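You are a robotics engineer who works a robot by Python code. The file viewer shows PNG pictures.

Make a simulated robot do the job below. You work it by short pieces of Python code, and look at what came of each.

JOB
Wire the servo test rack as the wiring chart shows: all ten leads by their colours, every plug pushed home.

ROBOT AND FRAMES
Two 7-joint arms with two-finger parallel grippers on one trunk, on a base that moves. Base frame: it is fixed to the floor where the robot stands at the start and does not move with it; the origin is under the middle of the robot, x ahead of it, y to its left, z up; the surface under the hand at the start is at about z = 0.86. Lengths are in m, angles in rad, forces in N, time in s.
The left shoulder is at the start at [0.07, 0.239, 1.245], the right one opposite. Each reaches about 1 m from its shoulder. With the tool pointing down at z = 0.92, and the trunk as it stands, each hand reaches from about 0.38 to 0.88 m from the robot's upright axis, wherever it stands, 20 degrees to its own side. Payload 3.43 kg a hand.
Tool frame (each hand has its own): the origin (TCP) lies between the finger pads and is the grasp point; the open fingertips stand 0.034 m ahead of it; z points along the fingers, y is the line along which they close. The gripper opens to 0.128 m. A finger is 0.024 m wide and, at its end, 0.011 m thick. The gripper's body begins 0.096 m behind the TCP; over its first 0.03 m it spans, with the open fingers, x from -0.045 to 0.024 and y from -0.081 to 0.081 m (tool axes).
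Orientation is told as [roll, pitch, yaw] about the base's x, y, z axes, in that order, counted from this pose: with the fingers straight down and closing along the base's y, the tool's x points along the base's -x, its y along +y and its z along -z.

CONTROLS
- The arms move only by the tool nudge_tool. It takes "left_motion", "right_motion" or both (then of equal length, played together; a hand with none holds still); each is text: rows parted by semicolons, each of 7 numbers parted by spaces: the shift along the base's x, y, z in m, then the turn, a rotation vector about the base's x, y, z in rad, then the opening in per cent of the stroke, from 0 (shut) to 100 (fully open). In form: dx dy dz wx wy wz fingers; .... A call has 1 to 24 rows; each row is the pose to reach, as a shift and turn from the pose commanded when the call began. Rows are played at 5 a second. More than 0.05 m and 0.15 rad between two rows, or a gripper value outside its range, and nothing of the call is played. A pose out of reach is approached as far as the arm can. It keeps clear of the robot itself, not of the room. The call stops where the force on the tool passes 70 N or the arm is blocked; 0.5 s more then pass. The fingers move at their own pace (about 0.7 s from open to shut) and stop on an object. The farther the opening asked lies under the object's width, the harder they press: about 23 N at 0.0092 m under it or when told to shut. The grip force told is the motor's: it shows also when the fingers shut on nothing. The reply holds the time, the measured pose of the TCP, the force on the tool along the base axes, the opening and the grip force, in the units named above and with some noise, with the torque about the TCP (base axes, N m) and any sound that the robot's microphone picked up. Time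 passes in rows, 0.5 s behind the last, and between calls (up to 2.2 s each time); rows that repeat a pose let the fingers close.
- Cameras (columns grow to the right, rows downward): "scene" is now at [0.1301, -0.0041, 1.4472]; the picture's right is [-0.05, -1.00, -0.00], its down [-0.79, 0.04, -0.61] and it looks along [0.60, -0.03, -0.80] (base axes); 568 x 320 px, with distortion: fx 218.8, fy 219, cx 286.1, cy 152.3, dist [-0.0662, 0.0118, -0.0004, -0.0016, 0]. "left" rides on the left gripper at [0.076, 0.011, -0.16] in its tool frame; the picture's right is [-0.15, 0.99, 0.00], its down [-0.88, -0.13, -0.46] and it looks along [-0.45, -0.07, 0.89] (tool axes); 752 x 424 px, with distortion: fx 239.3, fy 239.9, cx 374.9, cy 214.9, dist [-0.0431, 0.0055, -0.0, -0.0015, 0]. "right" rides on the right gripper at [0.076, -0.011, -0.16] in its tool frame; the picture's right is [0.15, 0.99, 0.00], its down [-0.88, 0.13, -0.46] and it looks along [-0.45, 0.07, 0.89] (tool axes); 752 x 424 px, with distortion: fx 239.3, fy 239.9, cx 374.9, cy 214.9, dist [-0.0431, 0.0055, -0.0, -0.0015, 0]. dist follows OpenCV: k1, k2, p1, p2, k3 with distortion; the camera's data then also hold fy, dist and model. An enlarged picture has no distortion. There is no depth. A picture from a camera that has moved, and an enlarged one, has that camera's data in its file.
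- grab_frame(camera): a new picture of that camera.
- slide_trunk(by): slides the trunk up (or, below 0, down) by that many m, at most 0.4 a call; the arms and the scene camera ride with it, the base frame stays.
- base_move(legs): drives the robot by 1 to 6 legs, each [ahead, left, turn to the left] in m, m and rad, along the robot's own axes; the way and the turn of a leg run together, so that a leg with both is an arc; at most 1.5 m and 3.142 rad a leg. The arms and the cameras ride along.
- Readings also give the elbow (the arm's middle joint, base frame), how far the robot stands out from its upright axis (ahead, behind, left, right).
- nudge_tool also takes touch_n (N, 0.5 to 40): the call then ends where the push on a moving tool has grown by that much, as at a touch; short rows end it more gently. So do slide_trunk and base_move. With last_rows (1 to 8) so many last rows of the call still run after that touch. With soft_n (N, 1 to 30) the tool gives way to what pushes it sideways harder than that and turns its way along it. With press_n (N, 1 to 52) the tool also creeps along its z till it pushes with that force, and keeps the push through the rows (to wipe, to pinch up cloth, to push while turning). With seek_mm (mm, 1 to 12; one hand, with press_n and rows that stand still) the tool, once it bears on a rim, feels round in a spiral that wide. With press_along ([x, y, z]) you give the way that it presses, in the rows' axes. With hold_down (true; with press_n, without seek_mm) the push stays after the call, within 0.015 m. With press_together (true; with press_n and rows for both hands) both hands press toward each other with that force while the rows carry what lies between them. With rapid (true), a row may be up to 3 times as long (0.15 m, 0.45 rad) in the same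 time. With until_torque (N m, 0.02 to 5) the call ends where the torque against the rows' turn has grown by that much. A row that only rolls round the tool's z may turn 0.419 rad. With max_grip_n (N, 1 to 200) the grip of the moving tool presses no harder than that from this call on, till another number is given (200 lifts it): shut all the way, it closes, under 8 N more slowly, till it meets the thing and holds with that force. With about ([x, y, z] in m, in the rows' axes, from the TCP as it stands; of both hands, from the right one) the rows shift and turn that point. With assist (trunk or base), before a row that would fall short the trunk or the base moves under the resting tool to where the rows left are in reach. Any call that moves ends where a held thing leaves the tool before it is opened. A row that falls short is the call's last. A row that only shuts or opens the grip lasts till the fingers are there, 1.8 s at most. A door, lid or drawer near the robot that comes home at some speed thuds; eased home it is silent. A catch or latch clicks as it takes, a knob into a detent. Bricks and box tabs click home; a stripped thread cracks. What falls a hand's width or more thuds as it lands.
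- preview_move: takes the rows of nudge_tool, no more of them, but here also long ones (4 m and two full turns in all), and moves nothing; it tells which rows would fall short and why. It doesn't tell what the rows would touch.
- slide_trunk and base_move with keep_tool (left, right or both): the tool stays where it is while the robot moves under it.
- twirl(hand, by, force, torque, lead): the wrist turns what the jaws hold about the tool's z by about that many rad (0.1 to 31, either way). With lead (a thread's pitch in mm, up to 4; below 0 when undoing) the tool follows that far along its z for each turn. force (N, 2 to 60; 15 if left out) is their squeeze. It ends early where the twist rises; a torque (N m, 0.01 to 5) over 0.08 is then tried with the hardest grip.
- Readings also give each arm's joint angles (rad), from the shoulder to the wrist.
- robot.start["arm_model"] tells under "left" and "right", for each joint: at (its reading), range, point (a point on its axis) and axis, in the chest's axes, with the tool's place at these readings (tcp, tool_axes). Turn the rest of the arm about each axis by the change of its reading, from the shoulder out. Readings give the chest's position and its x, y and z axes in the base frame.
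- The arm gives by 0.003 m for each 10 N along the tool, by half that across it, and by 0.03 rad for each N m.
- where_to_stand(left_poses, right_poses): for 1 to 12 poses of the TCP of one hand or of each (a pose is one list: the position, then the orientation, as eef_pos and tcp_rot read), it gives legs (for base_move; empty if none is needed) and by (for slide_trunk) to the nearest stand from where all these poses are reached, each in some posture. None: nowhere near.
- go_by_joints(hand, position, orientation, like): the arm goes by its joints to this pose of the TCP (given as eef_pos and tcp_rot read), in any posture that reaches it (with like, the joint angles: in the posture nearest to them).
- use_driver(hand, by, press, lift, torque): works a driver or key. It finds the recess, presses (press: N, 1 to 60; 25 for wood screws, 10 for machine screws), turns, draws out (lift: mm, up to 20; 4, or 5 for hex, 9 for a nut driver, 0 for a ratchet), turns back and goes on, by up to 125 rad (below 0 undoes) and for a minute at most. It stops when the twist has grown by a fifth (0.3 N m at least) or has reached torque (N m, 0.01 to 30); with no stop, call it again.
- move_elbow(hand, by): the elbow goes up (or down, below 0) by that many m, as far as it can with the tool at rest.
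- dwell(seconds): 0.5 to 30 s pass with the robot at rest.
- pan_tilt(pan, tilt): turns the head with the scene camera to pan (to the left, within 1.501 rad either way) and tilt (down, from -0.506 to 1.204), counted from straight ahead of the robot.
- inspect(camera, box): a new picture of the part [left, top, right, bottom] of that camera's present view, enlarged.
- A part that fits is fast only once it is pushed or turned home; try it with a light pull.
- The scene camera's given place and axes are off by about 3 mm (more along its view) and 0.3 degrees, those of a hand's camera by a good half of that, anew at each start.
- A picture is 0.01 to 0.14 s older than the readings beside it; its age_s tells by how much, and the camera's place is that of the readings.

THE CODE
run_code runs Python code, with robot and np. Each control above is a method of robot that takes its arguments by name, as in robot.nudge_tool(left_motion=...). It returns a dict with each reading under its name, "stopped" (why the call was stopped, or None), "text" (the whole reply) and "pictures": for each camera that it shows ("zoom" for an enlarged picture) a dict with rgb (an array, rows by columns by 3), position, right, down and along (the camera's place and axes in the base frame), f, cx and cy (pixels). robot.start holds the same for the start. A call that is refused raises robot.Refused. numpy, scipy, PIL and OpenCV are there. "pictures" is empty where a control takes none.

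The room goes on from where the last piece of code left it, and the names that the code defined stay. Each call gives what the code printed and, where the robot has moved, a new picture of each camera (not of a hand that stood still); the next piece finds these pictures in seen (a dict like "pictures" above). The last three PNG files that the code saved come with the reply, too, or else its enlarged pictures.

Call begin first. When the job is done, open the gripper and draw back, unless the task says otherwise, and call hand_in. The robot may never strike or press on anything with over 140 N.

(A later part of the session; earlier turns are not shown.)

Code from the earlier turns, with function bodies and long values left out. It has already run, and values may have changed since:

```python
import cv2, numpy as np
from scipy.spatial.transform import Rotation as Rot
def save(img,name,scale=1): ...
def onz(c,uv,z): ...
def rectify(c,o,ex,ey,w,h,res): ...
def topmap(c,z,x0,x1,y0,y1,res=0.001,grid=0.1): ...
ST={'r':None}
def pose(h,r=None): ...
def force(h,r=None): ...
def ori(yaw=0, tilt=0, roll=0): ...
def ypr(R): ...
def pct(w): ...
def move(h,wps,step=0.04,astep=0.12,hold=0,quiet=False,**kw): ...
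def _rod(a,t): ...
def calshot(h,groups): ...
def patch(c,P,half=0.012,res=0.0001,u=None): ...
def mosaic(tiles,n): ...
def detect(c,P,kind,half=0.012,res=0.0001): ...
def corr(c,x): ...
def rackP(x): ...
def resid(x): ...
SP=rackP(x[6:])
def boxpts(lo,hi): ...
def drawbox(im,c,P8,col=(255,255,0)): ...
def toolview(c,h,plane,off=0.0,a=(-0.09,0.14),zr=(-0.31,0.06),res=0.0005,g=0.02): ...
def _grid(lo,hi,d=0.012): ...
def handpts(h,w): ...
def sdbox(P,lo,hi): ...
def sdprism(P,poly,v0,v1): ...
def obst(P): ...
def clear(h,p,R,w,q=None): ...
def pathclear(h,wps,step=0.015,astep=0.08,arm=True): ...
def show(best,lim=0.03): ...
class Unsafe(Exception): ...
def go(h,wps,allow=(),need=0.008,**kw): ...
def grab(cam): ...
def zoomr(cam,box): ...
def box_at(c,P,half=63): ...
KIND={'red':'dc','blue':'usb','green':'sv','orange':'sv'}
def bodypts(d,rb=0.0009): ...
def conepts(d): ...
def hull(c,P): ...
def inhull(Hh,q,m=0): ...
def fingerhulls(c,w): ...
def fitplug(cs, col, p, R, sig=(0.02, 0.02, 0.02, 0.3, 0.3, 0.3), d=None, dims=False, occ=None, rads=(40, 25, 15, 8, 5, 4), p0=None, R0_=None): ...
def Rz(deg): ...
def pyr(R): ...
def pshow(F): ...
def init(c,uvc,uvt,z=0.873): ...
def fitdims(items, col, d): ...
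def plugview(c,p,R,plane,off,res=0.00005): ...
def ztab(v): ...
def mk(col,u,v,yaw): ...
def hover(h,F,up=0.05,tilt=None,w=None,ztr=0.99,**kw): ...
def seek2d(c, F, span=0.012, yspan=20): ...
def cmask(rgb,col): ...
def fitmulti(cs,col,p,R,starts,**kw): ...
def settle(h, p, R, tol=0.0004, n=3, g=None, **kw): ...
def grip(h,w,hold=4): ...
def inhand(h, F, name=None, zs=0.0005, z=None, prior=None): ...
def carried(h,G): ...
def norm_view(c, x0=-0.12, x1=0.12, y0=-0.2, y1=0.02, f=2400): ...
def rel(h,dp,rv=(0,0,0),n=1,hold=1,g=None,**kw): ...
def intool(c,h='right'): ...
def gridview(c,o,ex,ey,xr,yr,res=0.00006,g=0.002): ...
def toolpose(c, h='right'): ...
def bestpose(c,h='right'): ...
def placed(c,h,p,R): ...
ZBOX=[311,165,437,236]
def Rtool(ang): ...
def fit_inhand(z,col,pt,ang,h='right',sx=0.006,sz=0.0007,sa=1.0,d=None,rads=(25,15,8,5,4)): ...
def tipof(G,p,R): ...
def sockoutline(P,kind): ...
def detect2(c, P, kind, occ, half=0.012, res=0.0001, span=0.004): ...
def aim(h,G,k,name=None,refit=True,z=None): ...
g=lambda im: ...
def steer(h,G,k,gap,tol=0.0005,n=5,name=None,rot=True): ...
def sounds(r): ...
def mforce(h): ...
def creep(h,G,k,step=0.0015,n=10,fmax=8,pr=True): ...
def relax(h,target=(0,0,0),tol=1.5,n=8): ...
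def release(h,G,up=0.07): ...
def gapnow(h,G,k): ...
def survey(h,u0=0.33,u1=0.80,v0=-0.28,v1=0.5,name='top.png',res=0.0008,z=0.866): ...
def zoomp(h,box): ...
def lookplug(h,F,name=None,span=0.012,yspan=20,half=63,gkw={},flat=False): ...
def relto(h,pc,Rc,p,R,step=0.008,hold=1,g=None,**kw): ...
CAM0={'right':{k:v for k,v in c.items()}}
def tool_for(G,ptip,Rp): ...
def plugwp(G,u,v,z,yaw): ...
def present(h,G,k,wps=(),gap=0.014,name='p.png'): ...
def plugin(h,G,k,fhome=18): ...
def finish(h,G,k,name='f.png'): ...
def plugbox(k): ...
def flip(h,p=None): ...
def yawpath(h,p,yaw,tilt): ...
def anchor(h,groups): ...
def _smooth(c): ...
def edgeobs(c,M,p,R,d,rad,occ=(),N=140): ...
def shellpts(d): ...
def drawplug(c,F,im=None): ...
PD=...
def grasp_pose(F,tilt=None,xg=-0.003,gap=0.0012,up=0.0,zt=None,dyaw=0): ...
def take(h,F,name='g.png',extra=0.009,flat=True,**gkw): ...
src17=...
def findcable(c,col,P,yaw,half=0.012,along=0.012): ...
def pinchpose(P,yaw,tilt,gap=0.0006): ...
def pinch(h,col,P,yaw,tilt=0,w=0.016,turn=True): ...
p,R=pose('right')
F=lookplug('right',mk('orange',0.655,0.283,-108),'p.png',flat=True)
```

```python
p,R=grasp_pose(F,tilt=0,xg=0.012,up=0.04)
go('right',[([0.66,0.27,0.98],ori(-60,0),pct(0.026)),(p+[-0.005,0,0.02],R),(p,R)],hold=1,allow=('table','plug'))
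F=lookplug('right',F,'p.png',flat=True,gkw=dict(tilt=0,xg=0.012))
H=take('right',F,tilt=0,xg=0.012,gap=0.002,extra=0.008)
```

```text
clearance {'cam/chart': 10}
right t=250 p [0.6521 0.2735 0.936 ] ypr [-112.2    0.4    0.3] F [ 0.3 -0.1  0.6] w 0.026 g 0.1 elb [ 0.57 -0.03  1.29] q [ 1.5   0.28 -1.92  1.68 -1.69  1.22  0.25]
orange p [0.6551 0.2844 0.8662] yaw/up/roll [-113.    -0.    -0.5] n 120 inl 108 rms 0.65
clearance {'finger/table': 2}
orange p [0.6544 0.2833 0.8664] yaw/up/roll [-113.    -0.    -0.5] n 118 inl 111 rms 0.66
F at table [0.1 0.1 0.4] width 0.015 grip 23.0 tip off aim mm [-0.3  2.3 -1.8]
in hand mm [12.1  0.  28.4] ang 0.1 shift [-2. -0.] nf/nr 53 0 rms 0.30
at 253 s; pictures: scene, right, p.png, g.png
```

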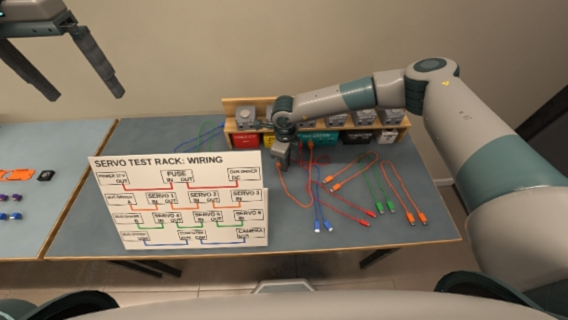

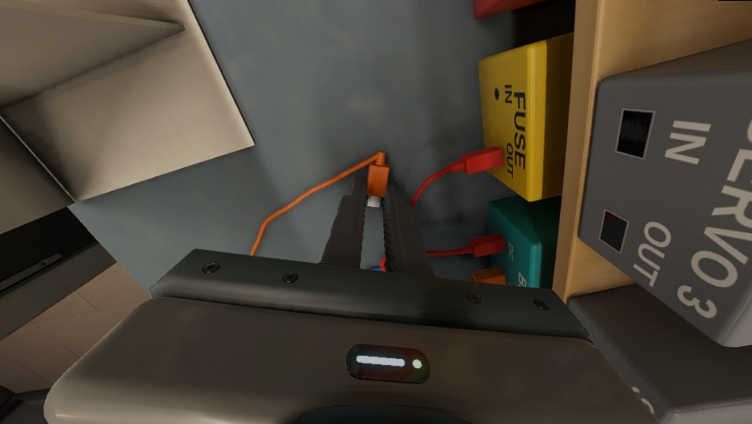

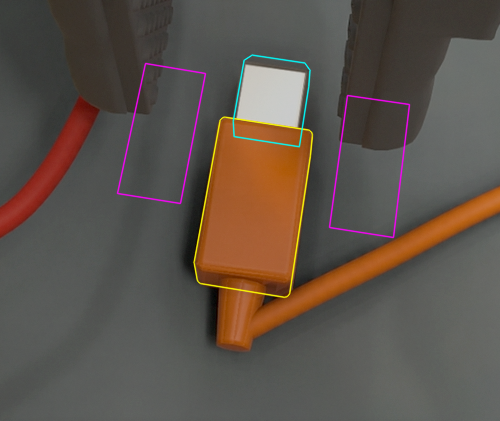

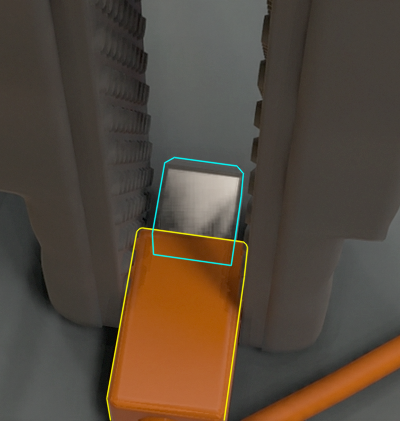

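```python
def atcone(G,u,v,z,yaw):
    c=np.array([u,v,z])+Rz(yaw)[:,0]*0.022; return plugwp(G,*c,yaw)
go('right',[atcone(H,0.662,0.303,0.89,-113),atcone(H,0.65,0.298,0.895,-75),atcone(H,0.635,0.292,0.895,-35),atcone(H,0.62,0.288,0.89,5),atcone(H,0.625,0.288,0.872,5)],step=0.01,astep=0.08,hold=1,allow=('table','plug'))
z=zoomr('right',[311,120,437,191]); save(z['rgb'][::-1,::-1],'raw.png')
```

```text
clearance {'finger/table': 6, 'body/rack': 14}
right t=261 p [0.6583 0.2891 0.9018] ypr [ 4.7  0.1 -0.4] F [-0.2  0.  -0.2] w 0.015 g 22.7 elb [ 0.57 -0.01  1.29] q [ 1.48  0.22 -1.99  1.58 -1.68  1.14 -1.8 ]
at 261 s; pictures: scene, right, raw.png
```

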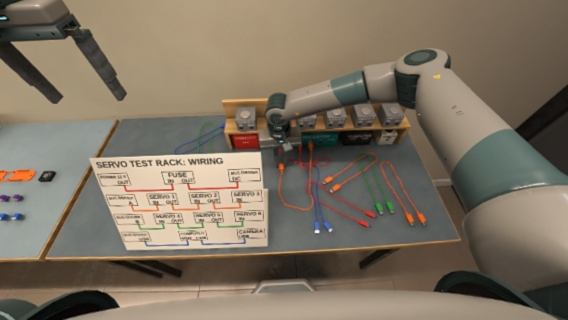

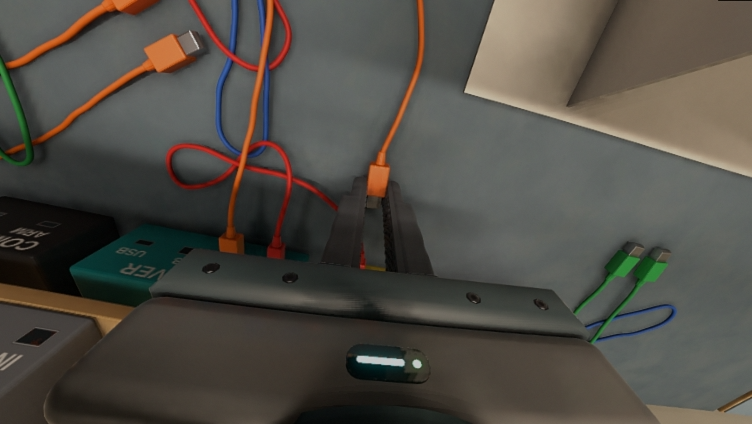

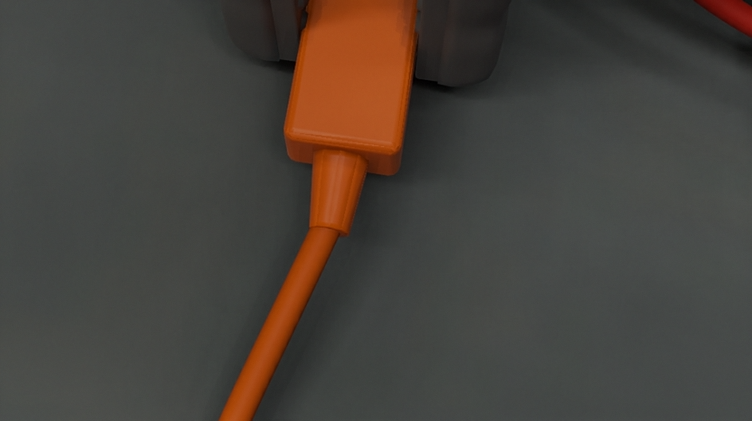

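```python
src18='''
def putdown(h,G,extra=0.010,up=0.045):
    p,R=pose(h); F=dict(G,p=p+R@G['pt'],R=R@G['Rt']); dz=F['p'][2]-ztab(F['p'][1])-G['d'][2]/2
    rel(h,[0,0,-dz-0.001],n=max(2,int(dz/0.0015)),hold=1,touch_n=2.5); f=force(h)[2]
    if f>1.5: rel(h,[0,0,0.0003*f],hold=1)
    p,R=pose(h); P=p+R@G['pt']; F=mk(G['col'],P[0],P[1],pyr(R@G['Rt'])[0])
    move(h,[(None,None,pct(G['d'][1]+extra))],hold=5,quiet=True); rel(h,[0,0,up],n=4,hold=1); return F
'''
open('lib18.py','w').write(src18); exec(src18)
F=putdown('right',H)
F=lookplug('right',F,'p.png',flat=True,yspan=40)
p,R=grasp_pose(F,up=0.04); show(clear('right',p,R,0.028))
```

```text
orange p [0.6609 0.3023 0.8661] yaw/up/roll [ 4.3 -0.   0. ] n 19 inl 18 rms 0.47
clearance {'wrist/chart': 9}
at 265 s; pictures: scene, right, p.png
```

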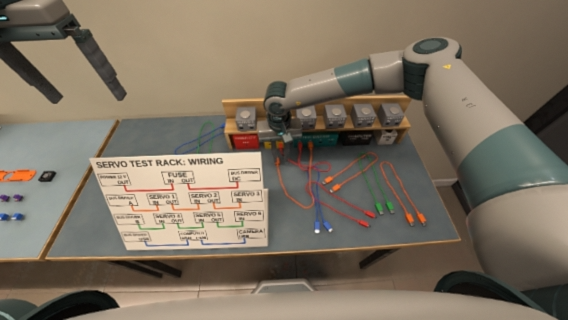

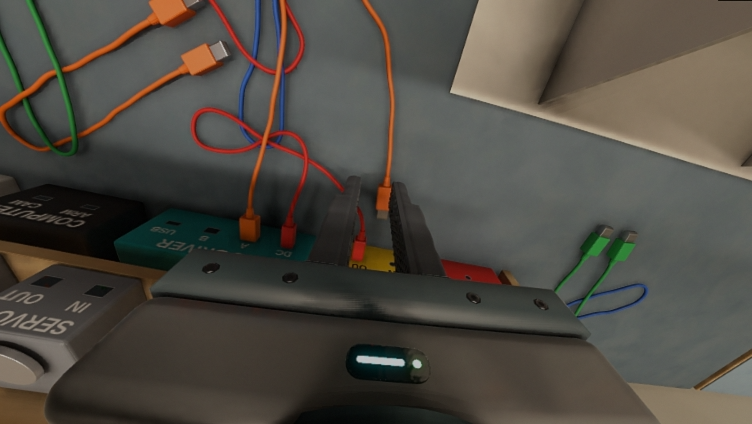

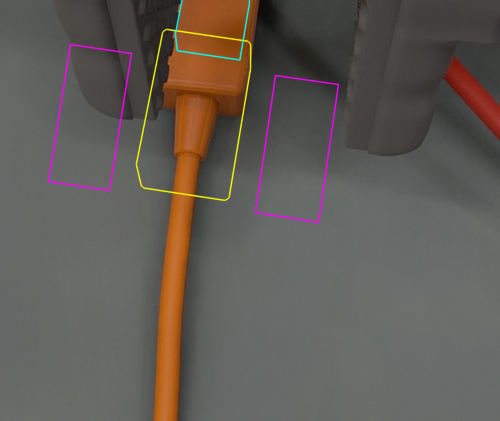

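```python
go('right',[([0.69,0.30,0.96],ori(5,8),pct(0.04))],hold=1,allow=('table','plug'))
c=survey('right',u0=0.45,v0=0.05,v1=0.45,res=0.0005)
F=lookplug('right',mk('orange',0.685,0.305,0),'p.png',flat=True,yspan=30,span=0.025)
```

```text
clearance {}
right t=266 p [0.6896 0.3028 0.9577] ypr [5.2 7.4 0.2] F [0.5 0.7 0.1] w 0.0399 g 0.0 elb [ 0.58 -0.01  1.33] q [ 1.57  0.21 -1.97  1.62 -1.74  1.14 -1.75]
orange p [0.6771 0.3058 0.8661] yaw/up/roll [ 7.1 -0.  -0.4] n 127 inl 127 rms 0.37
at 267 s; pictures: scene, right, top.png, p.png
```

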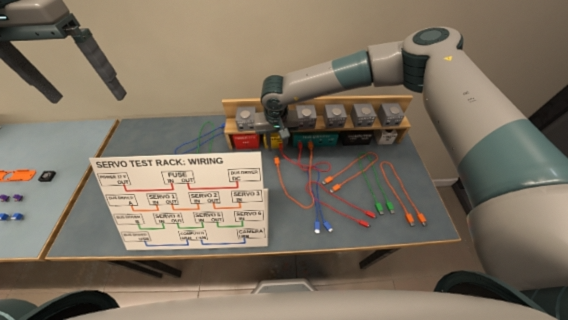

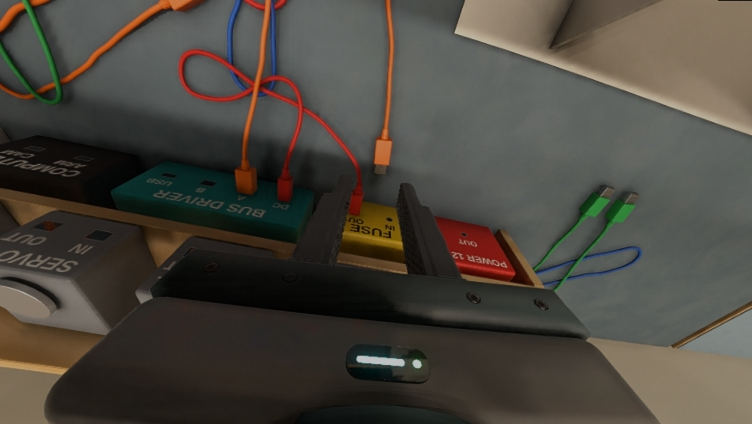

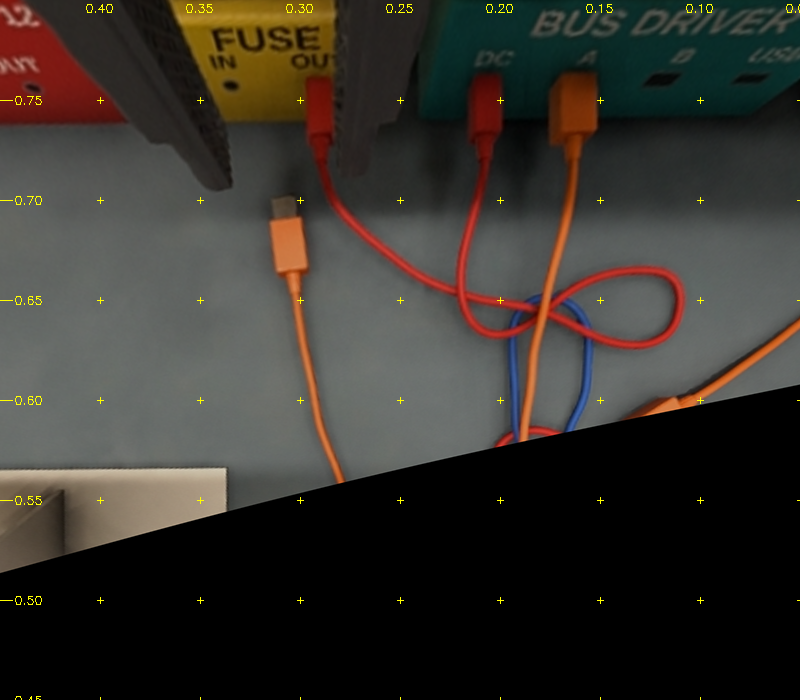

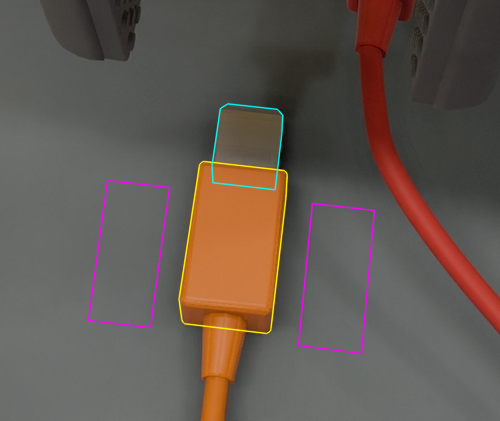

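```python
gk=dict(tilt=16,xg=-0.006)
p,R=grasp_pose(F,up=0.04,**gk)
go('right',[(p,R,pct(0.024))],hold=1,allow=('table','plug'))
F=lookplug('right',F,flat=True,gkw=gk)
H=take('right',F,extra=0.008,**gk)
if ST['r']['right_gripper_width']>0.014 and H['rms']<0.9:
    present('right',H,'1i',[(0.672,0.305,0.89,7),(0.665,0.27,0.94,3),(0.675,0.22,0.985,0)])
```

```text
clearance {}
right t=268 p [0.6612 0.3008 0.9381] ypr [ 7.  16.4  0.1] F [ 0.3  0.2 -0.5] w 0.0242 g 0.0 elb [ 0.58 -0.01  1.32] q [ 1.56  0.23 -2.04  1.81 -2.03  1.12 -1.49]
orange p [0.6778 0.305  0.8662] yaw/up/roll [ 6.6  0.  -0.4] n 125 inl 125 rms 0.58
clearance {'finger/table': 1}
orange p [0.6794 0.3057 0.8663] yaw/up/roll [ 6.4  0.1 -0.4] n 127 inl 103 rms 0.72
F at table [1.  0.8 0.2] width 0.0152 grip 22.6 tip off aim mm [ 0.2 -0.9 -1.5]
in hand mm [-6.1  0.  32.7] ang 15.7 shift [-0.7  0.1] nf/nr 53 27 rms 0.59
clearance {'finger/table': 11}
right t=275 p [0.6935 0.2137 1.0111] ypr [-0.1 15.8  0.1] F [ 0.4 -1.  -0.2] w 0.0152 g 22.8 elb [ 0.55 -0.09  1.37] q [ 1.69  0.42 -2.    1.89 -1.89  1.16 -1.57]
in hand mm [-6.1  0.  32.7] ang 15.7 shift [ 0. -0.] nf/nr 48 27 rms 0.50
1i gap 12.1  dv 1.1  dz 0.0 mm score 0.72 sock-model [0.1 0.5] plug ypr [-0.   0.1  0.2] F [ 0.4 -1.  -0.2]
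1i gap 6.4  dv -0.9  dz 0.1 mm score 0.42 sock-model [-0.2  0.2] plug ypr [-0.   0.2  0.1] F [ 0.3  0.5 -1.1]
1i gap 5.6  dv -0.0  dz 0.2 mm score 0.42 sock-model [-0.1 -0.2] plug ypr [0.  0.1 0.1] F [-0.2 -0.3  0.6]
at 277 s; pictures: scene, right, g.png, p.png
```

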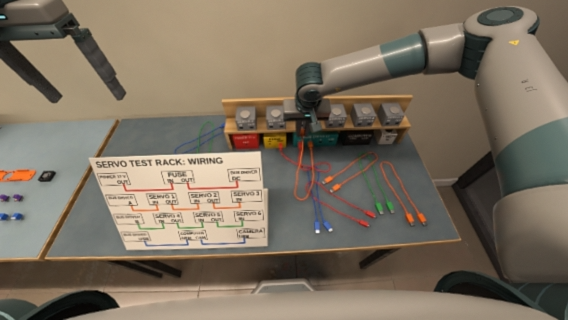

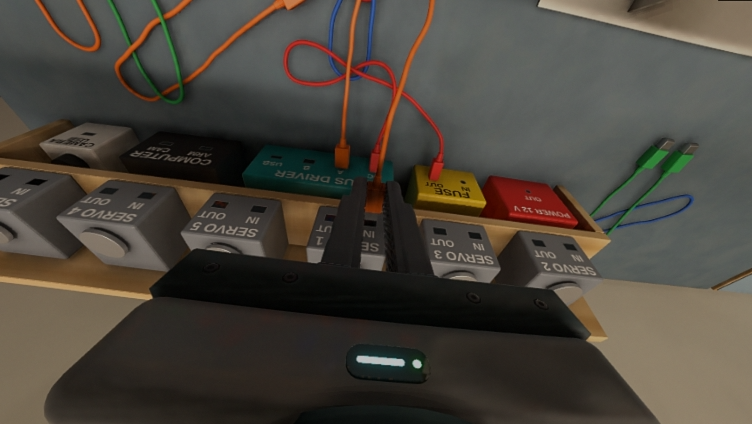

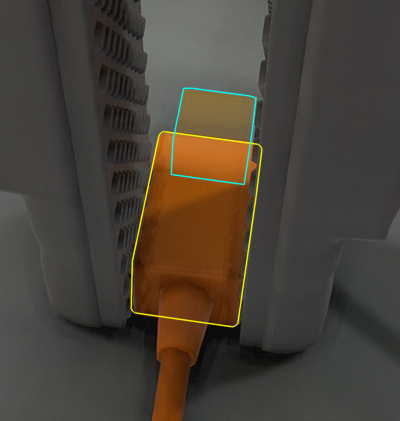

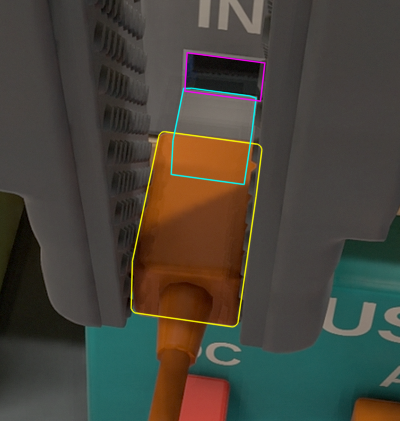

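```python
ok=plugin('right',H,'1i')
if ok:
    finish('right',H,'1i')
    go('right',[([0.66,0.15,1.12],ori(0,5),100),([0.66,0.08,1.12],ori(0,-5))],hold=1,allow=('plug',))
    c=survey('right',v0=-0.28,v1=0.45,res=0.0007)
```

```text
gap:F  3.4:0,-0,-1 | 0.7:-0,1,-1 | -0.1:-0,-1,-1 | -1.4:-3,-1,0 | -3.8:-5,-2,2 | -6.0:-5,-3,2 | -6.3:-6,-3,3 | -8.4:-10,-1,3
gap:F  -9.2:-12,-1,3 | -11.9:-8,-3,2 | -11.9:-12,-2,2 | -11.9:-16,-3,4 | -12.1:-20,-3,4
gap:F  -12.0:-0,-1,0 | -11.9:2,-1,-1 | -11.8:5,-2,-2
gap:F  -12.0:-2,-2,-2 | -12.0:-6,-4,-1 | -11.9:-10,-5,-0 | -12.0:-17,-3,1
relaxed [-1.2 -0.8  0.3]
right t=306 p [0.6997 0.2139 1.0793] ypr [ 0.2 15.7 -0.1] F [ 0.1  0.5 -0.2] w 0.0227 g 0.0 elb [ 0.54 -0.1   1.42] q [ 1.79  0.44 -1.96  1.89 -1.76  1.2  -1.63]
orange p [0.7326 0.2145 0.9811] yaw/up/roll [-0.2  0.9 -2.5] n 106 inl 106 rms 0.42
clearance {}
right t=308 p [0.6601 0.0813 1.1209] ypr [ 0.1 -5.   0.1] F [-0.3  0.8  0.6] w 0.1278 g 0.1 elb [ 0.49 -0.2   1.42] q [ 1.85  0.7  -1.92  1.82 -1.33  1.4  -2.08]
at 308 s; pictures: scene, right, f.png, top.png
```

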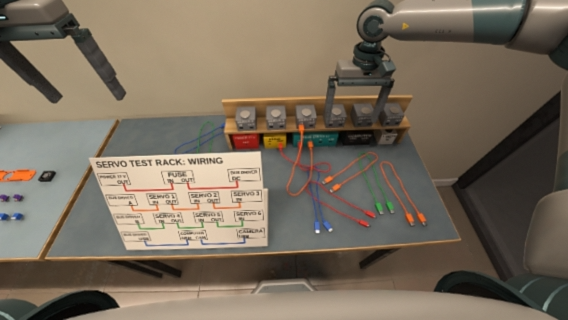

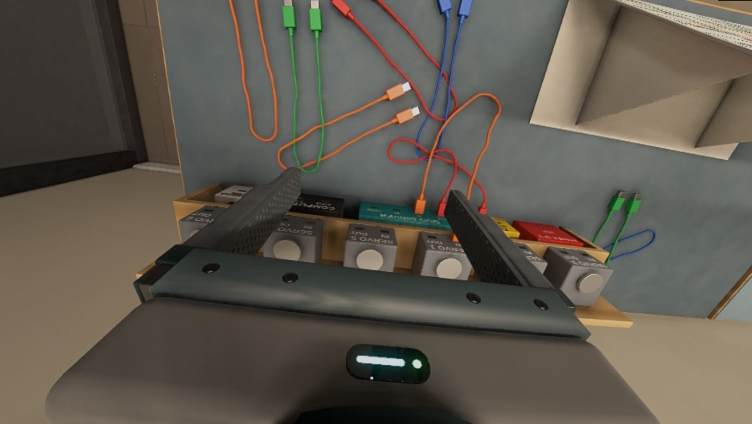

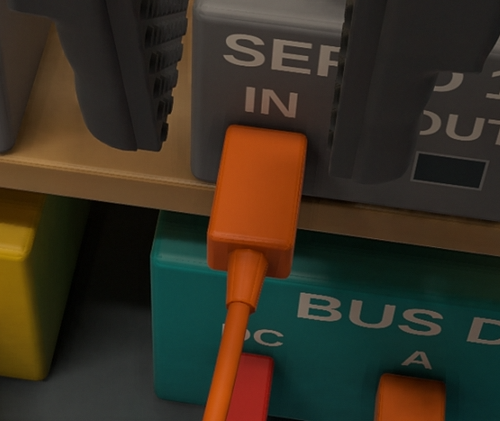

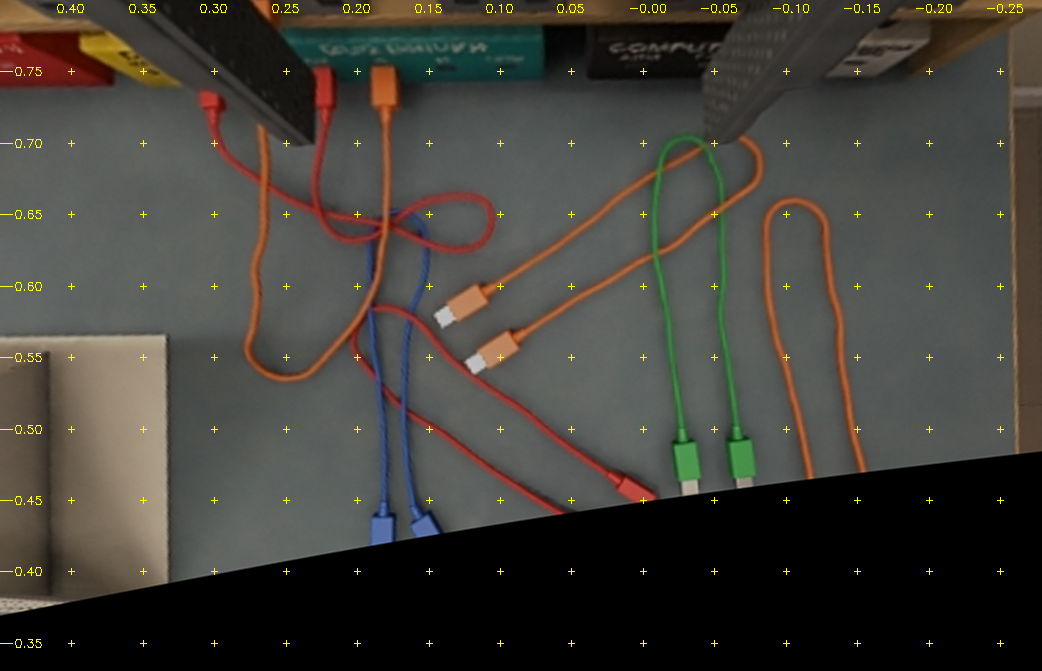

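```python
z=zoomp('right',box_at(c,[0.56,0.175,0.865],50)); save(topmap(z,0.865,0.49,0.67,0.09,0.27,0.00025,0),'a.png')
```

```text
at 308 s; pictures: a.png
```

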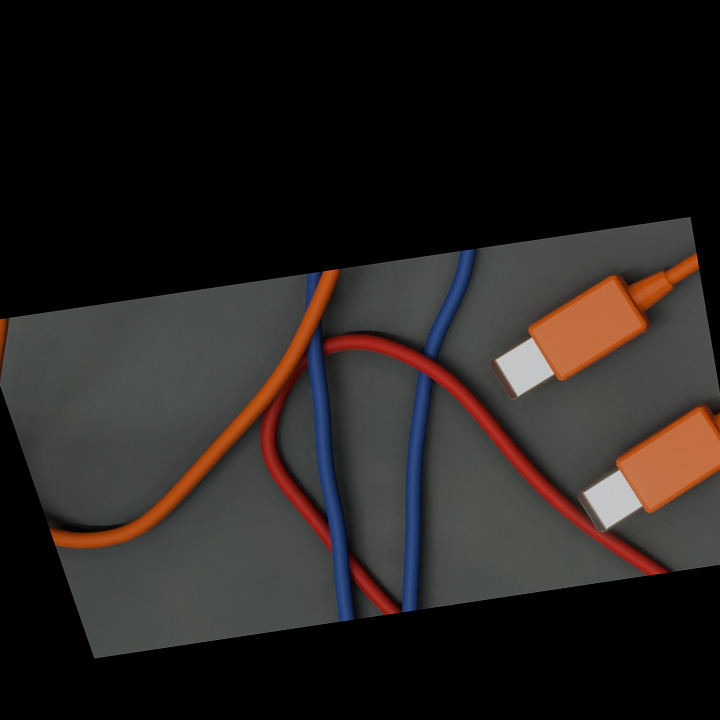

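```python
F=mk('blue',0.425,0.184,180)
p,R=grasp_pose(F,up=0.045)
wps=yawpath('right',[p[0],p[1],1.04],180,20)
go('right',[(a,b,pct(0.026)) for a,b in wps]+[(p,R)],hold=1,allow=('table',))
F=lookplug('right',F,'p.png',flat=True)
```

```text
clearance {}
right t=316 p [0.4389 0.1859 0.9438] ypr [179.7  20.4   0.3] F [ 0.8 -0.  -0.2] w 0.0262 g 0.1 elb [ 0.55 -0.1   1.34] q [ 1.65  0.43 -2.2   2.17 -1.47  1.    1.6 ]
blue p [0.4264 0.1828 0.8651] yaw/up/roll [178.1  -0.    0.1] n 126 inl 122 rms 0.49
at 315 s; pictures: scene, right, p.png
```

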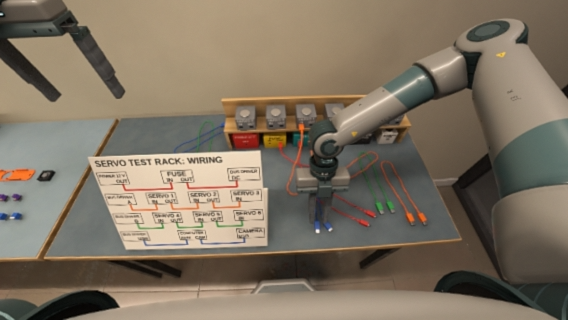

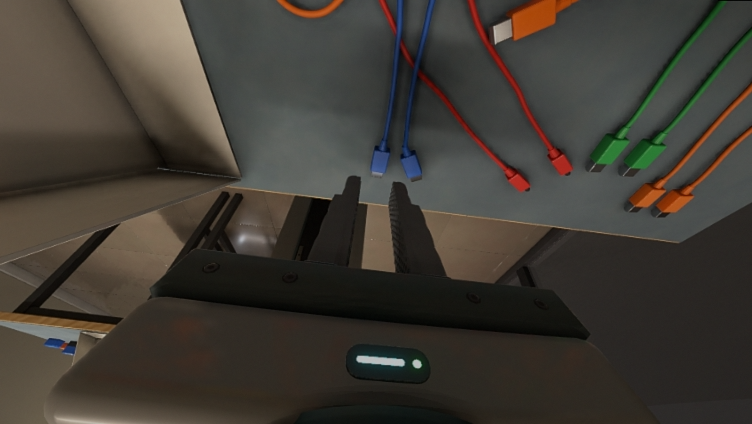

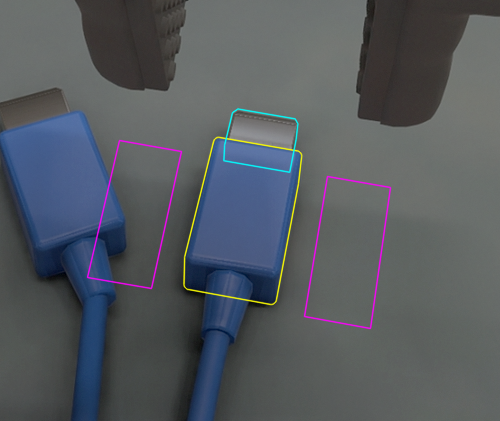

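```python
src19='''
def take(h,F,name='g.png',extra=0.009,flat=True,slide=None,**gkw):
    # slide: (along, across) offset in plug axes at which the fingers come down
    p,R=grasp_pose(F,**gkw); w=F['d'][1]+extra
    off=np.zeros(3) if slide is None else Rz(pyr(F['R'])[0])@np.r_[slide,0]
    b=clear(h,p,R,w); b.update({k:min(v,b[k]) for k,v in clear(h,p+off+[0,0,0.014],R,w).items()}); show(b,0.015)
    bad={k:d for k,d in b.items() if d<(0.0005 if k[0]=='finger' and k[1].startswith('plug') else 0.006) and k!=('finger','table')}
    if bad: raise Unsafe(str(bad))
    relto(h,*F['cam']['tcp'],p+off+[0,0,0.014],R,step=0.012,g=pct(w))
    F2=lookplug(h,F,span=0,gkw=gkw,flat=flat)
    if np.linalg.norm(F2['p']-F['p'])>0.004 or F2['inl']<40: raise Unsafe('second look disagrees')
    F2['R']=Rot.from_matrix([F2['R'],F['R']]).mean().as_matrix()
    p,R=grasp_pose(F2,**gkw); r=relto(h,*F2['cam']['tcp'],p+off,R,step=0.004,hold=2,touch_n=5)
    if pose(h)[0][2]>p[2]+0.003: raise Unsafe('fingers stopped high')
    if off.any(): rel(h,-off,n=max(2,int(np.linalg.norm(off)/0.003)),hold=1)
    f0=force(h); move(h,[(None,None,0)],hold=4,quiet=True); r=ST['r']
    z=zoomr(h,ZBOX); pb,Rb=bestpose(z,h); Fp=F2['p'].copy(); up=pyr(F2['R'])[1]
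    if flat: Fp[2]=ztab(Fp[1])+F['d'][2]/2; up=0
    print('F at table',f0.round(1),'width',r[h+'_gripper_width'],'grip',r[h+'_grasp_force'],'tip off aim mm',((pb-p)*1000).round(1))
    G=fit_inhand(z,F['col'],Rb.T@(Fp-pb),ypr(Rb)[1]-up,h,sz=0.0005,sa=0.3)
    G['ok']=bool(abs(r[h+'_gripper_width']-(F['d'][1]-0.0007))<0.0009 and G['rms']<0.9 and G['nf']>25)
    if name: save(drawplug(intool(z,h),dict(G,p=G['pt'],R=G['Rt']))[::-1,::-1][:,176:576],name)
    return G
'''
open('lib19.py','w').write(src19); exec(src19)
H=take('right',F,extra=0.006,slide=(0.014,0.0),gap=0.001); print(H['ok'])
```

```text
clearance {'finger/table': 1}
blue p [0.4253 0.1825 0.8652] yaw/up/roll [177.4  -0.   -0.3] n 126 inl 119 rms 0.59
F at table [-0.4 -0.3 -0.7] width 0.0151 grip 22.9 tip off aim mm [-0.2  0.3  0.4]
in hand mm [-2.   0.  36.1] ang 20.4 shift [-0.1 -0.1] nf/nr 56 28 rms 0.29
True
at 321 s; pictures: scene, right, g.png
```

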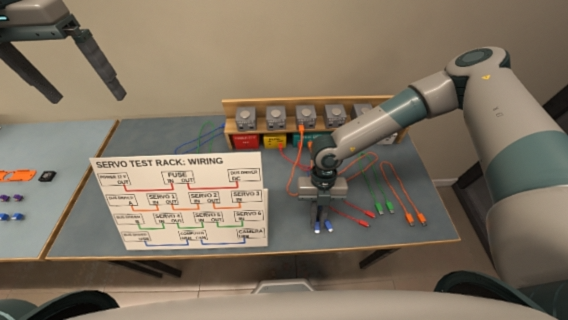

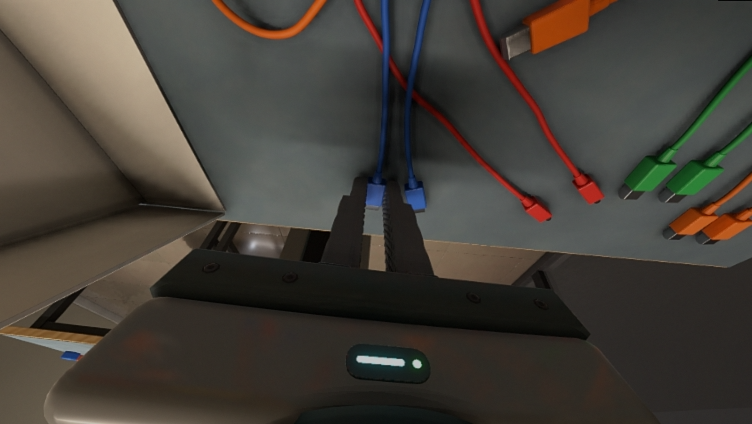

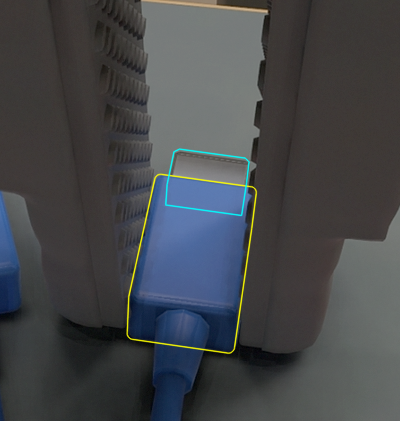

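```python
def scenez(name,box=(270,110,440,240)):
    z=zoomr('scene',list(box)); save(z['rgb'],name,1.3); return z
go('right',[plugwp(H,0.43,0.18,0.89,178),plugwp(H,0.45,0.10,0.95,195),plugwp(H,0.48,0.02,1.02,220),plugwp(H,0.52,-0.03,1.10,245)],step=0.015,astep=0.08,hold=2,allow=('table',))
scenez('s.png')
```

```text
clearance {'finger/table': 14}
right t=327 p [ 0.5262 -0.017   1.1313] ypr [-114.6   20.2   -0.3] F [ 0.  -0.1  0. ] w 0.0151 g 23.2 elb [ 0.44 -0.25  1.46] q [ 2.02  0.84 -2.1   2.23 -1.39  1.59  0.15]
at 327 s; pictures: scene, right, s.png
```

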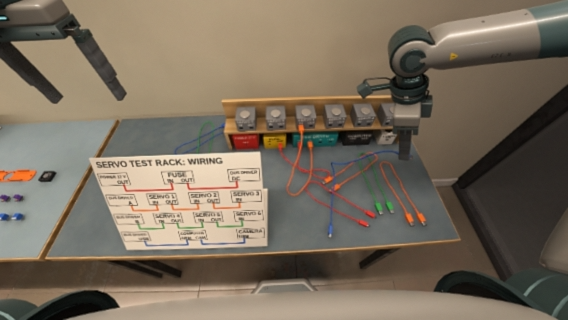

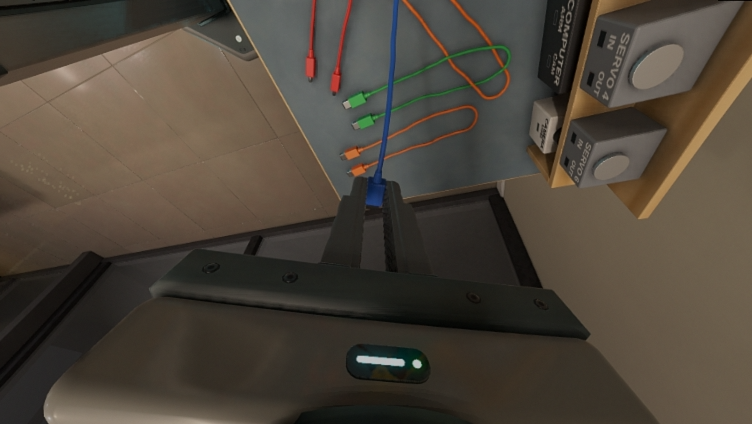

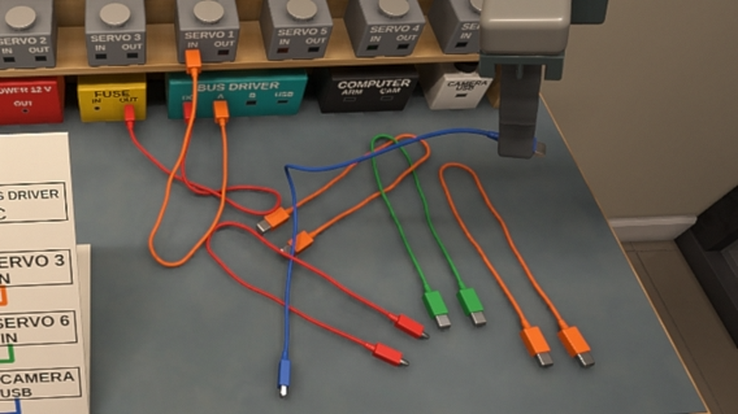

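```python
go('right',[plugwp(H,0.56,-0.02,1.08,285),plugwp(H,0.61,-0.0,1.03,325),plugwp(H,0.66,0.008,0.97,360),plugwp(H,0.69,0.008,0.91,360)],step=0.015,astep=0.08,hold=2,allow=('table',))
scenez('s.png')
```

```text
clearance {}
right t=335 p [0.6759 0.0082 0.9453] ypr [-0.3 20.4  0.6] F [-0.3 -0.   0.1] w 0.0151 g 23.1 elb [ 0.45 -0.25  1.33] q [ 1.63  0.87 -2.15  2.01 -2.18  0.96 -1.73]
at 335 s; pictures: scene, right, s.png
```

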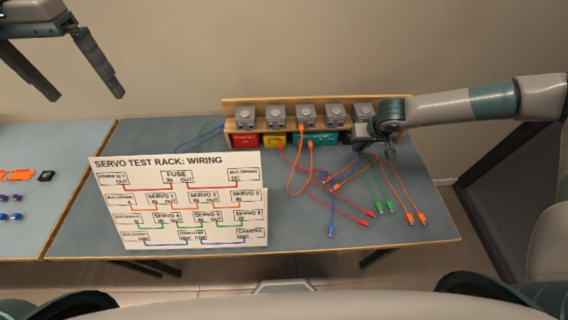

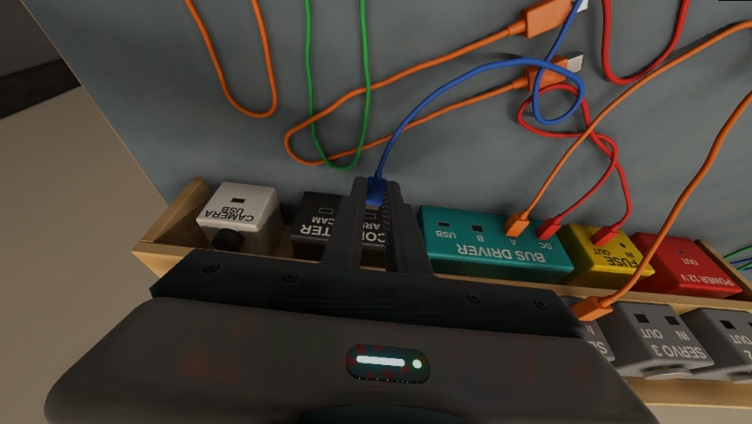

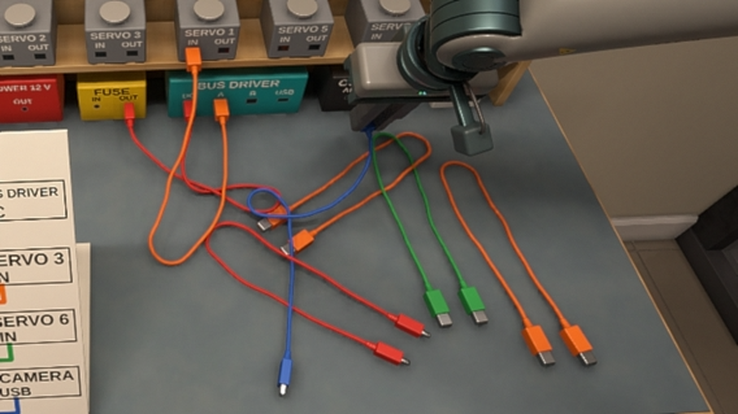

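```python
src20='''
def present(h,G,k,wps=(),gap=0.013,name='p.png'):
    p,R=tool_for(G,SP[k]+[-gap,0,0.0],np.eye(3))
    go(h,[plugwp(G,*w) for w in wps]+[(p+[-0.010,0,0.010],R),(p,R)],step=0.015,astep=0.08,hold=1,allow=('table','plug'))
    z=zoomr(h,ZBOX); G2=fit_inhand(z,G['col'],G['pt'],G['ang'],h,sx=0.002,sz=0.0003,sa=0.5,rads=(15,8,5,4))
    if np.linalg.norm(G2['pt']-G['pt'])>0.001 or G2['rms']>1.0:
        aim(h,G,k,name,refit=False); print('PLUG MOVED IN HAND?'); return False
    e,s=steer(h,G,k,0.0055,name=name)
    return bool(s>=0.3 and np.abs(e[1:]).max()<0.0009)
def connect(h,G,k,wps=()):
    if present(h,G,k,wps) and plugin(h,G,k): finish(h,G,k); return True
    print('NOT DONE',k); return False
'''
open('lib20.py','w').write(src20); exec(src20)
connect('right',H,'ARM')
```

```text
clearance {}
right t=336 p [0.6966 0.0065 0.9221] ypr [-0.1 20.  -0.3] F [-0.6 -0.2 -0.4] w 0.0151 g 22.9 elb [ 0.47 -0.24  1.33] q [ 1.59  0.82 -2.15  1.92 -2.18  0.93 -1.76]
in hand mm [-1.9  0.  36.1] ang 20.4 shift [-0.1 -0. ] nf/nr 56 28 rms 0.44
ARM gap 13.0  dv 1.5  dz 1.5 mm score 0.94 sock-model [-0.1  1.2] plug ypr [-0.1 -0.3 -0.3] F [-0.6 -0.2 -0.4]
ARM gap 6.3  dv -0.9  dz -0.3 mm score 0.70 sock-model [ 0.8 -0.2] plug ypr [-0.1 -0.2 -0.4] F [-0.4  0.5 -0.2]
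ARM gap 6.1  dv -0.6  dz -0.5 mm score 0.73 sock-model [ 0.7 -0.2] plug ypr [-0.1 -0.2 -0.4] F [ 0.1  0.4 -0.8]
ARM gap 5.2  dv 0.4  dz 1.9 mm score 0.77 sock-model [0.6 1.1] plug ypr [-0.1 -0.3 -0.3] F [0.8 0.4 0. ]
ARM gap 5.0  dv -0.0  dz 0.2 mm score 0.75 sock-model [0.8 1.6] plug ypr [-0.1 -0.2 -0.4] F [-1.2 -0.6  0.1]
gap:F  3.0:-1,0,-0 | 1.5:0,0,-0 | 0.3:0,-0,0 | -1.3:-2,-1,-1 | -3.1:-4,0,-2 | -3.2:-7,1,-1 | -5.3:-9,1,-2
gap:F  -7.8:-8,-0,-0 | -10.3:-8,0,-1 | -10.3:-12,-1,-1 | -10.4:-16,-1,1 | -10.4:-19,-1,3
gap:F  -10.4:2,-2,2 | -10.4:4,-2,-1
gap:F  -10.3:-2,0,1 | -10.4:-6,-0,1 | -10.3:-11,-2,2 | -10.4:-14,-3,3
relaxed [ 0.1 -0.7  0.2]
right t=363 p [0.6971 0.0094 0.9892] ypr [-0.1 20.2 -0.4] F [-0.1 -0.3 -0.1] w 0.0231 g 0.0 elb [ 0.46 -0.25  1.36] q [ 1.69  0.86 -2.12  1.98 -2.08  1.   -1.8 ]
blue p [0.7341 0.0079 0.8895] yaw/up/roll [ 0.5 -1.1  0. ] n 126 inl 124 rms 0.60
at 363 s; pictures: scene, right, p.png, f.png
```

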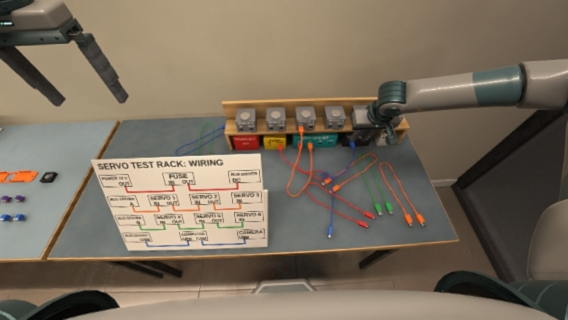

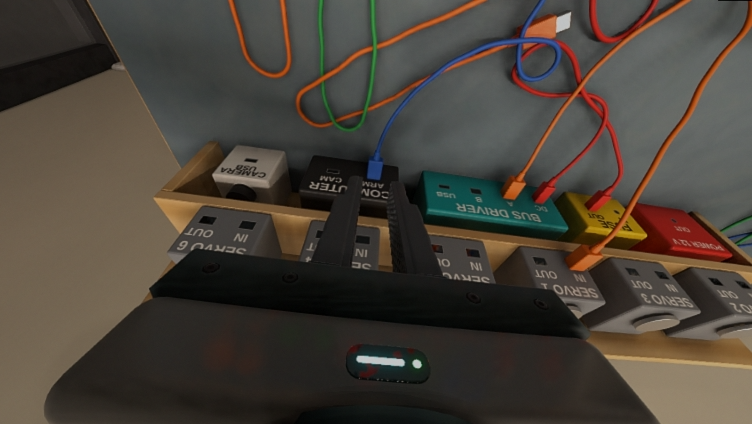

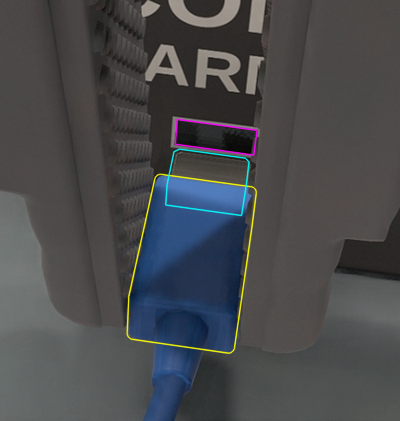

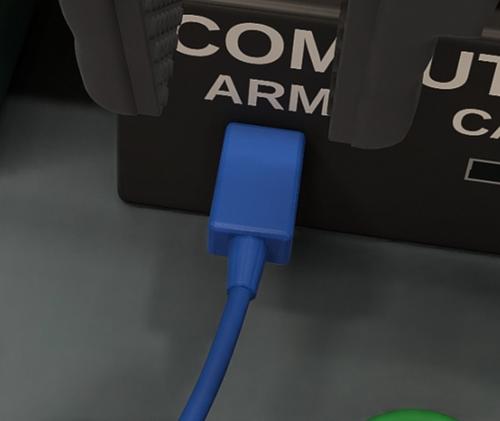

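```python
def mkside(col,u,v,yaw):
    d=np.array(PD[KIND[col]])[[0,2,1,3,5,4]]; return dict(col=col,d=d,p=np.array([u,v,ztab(v)+d[2]/2]),R=Rz(yaw))
S=grab('scene'); print(onz(S,(331,229),0.868))
F=mkside('blue',0.405,0.14,180)
p,R=grasp_pose(F,up=0.05)
go('right',[([0.66,0.0,1.04],None)],allow=('plug',),quiet=True)
wps=yawpath('right',[p[0]+0.02,0.05,1.04],180,20)
go('right',[(a,b,pct(0.036)) for a,b in wps]+[(p,R)],hold=1,allow=('table',))
F=lookplug('right',F,'p.png',flat=True,span=0.02)
```

```text
[0.42282501 0.14107431 0.868     ]
clearance {}
right t=373 p [0.4198 0.1403 0.9487] ypr [-179.9   20.1    0.2] F [-0.   0.4  0.7] w 0.036 g 0.1 elb [ 0.5  -0.18  1.27] q [ 1.4   0.65 -1.94  2.25 -1.63  1.29  1.59]
blue p [0.4108 0.1431 0.8684] yaw/up/roll [162.2  -0.   -0.2] n 122 inl 122 rms 0.29
at 373 s; pictures: scene, right, p.png
```

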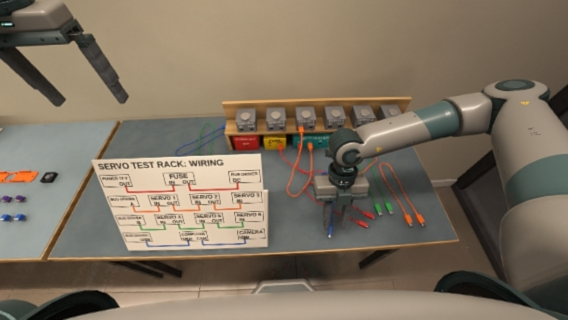

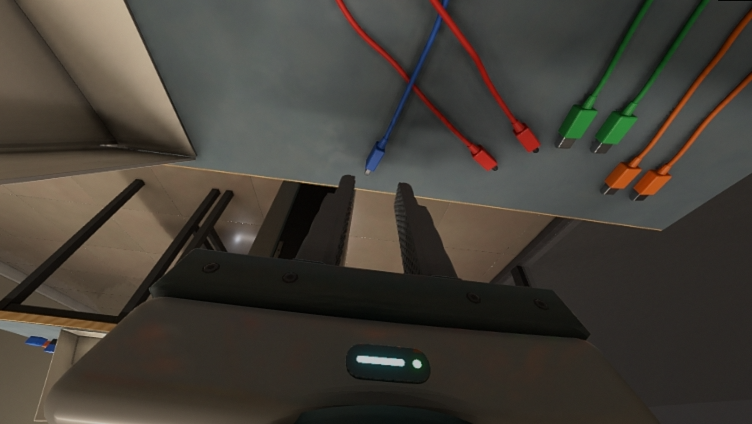

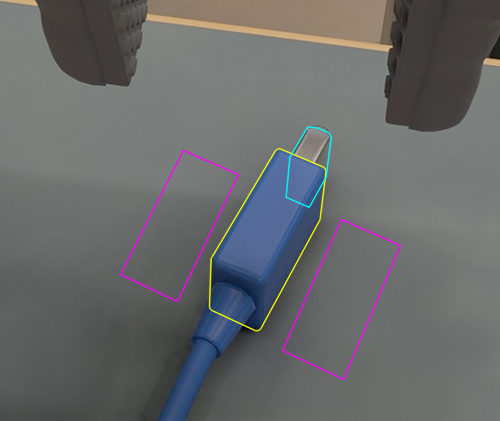

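```python
src21='''
def topple(h,F,sgn,hgt=0.0125,w=0.06,travel=0.02):
    # push the plug's top toward sgn * its own +y
    yaw=pyr(F['R'])[0]; ey=Rz(yaw)[:,1]*sgn; R=ori(yaw,0)
    tip=F['p']+ey*(w/2-F['d'][1]/2-0.004); tip[2]=ztab(tip[1])+hgt; p=tip-R[:,2]*0.0345
    go(h,[(p+[0,0,0.025],R,pct(w)),(p,R)],step=0.012,hold=1,allow=('table',),quiet=True)
    z=zoomr(h,ZBOX); pb,Rb=bestpose(z,h); print('off',((pb-p)*1000).round(1))
    if abs(pb[2]-p[2])>0.001: rel(h,[0,0,p[2]-pb[2]],hold=1)
    rel(h,ey*travel,n=8,hold=1,touch_n=6); rel(h,[0,0,0.035],n=3,hold=1)
'''
open('lib21.py','w').write(src21); exec(src21)
topple('right',F,-1)
c=grab('right'); z=zoomp('right',box_at(c,[0.41,0.155,0.865])); save(z['rgb'][::-1,::-1],'raw.png')
z=zoomp('right',box_at(c,[0.53,0.11,0.865])); save(z['rgb'][::-1,::-1],'raw2.png')
```

```text
off [-2.1  0.6 -1.2]
at 378 s; pictures: scene, right, raw.png, raw2.png
```

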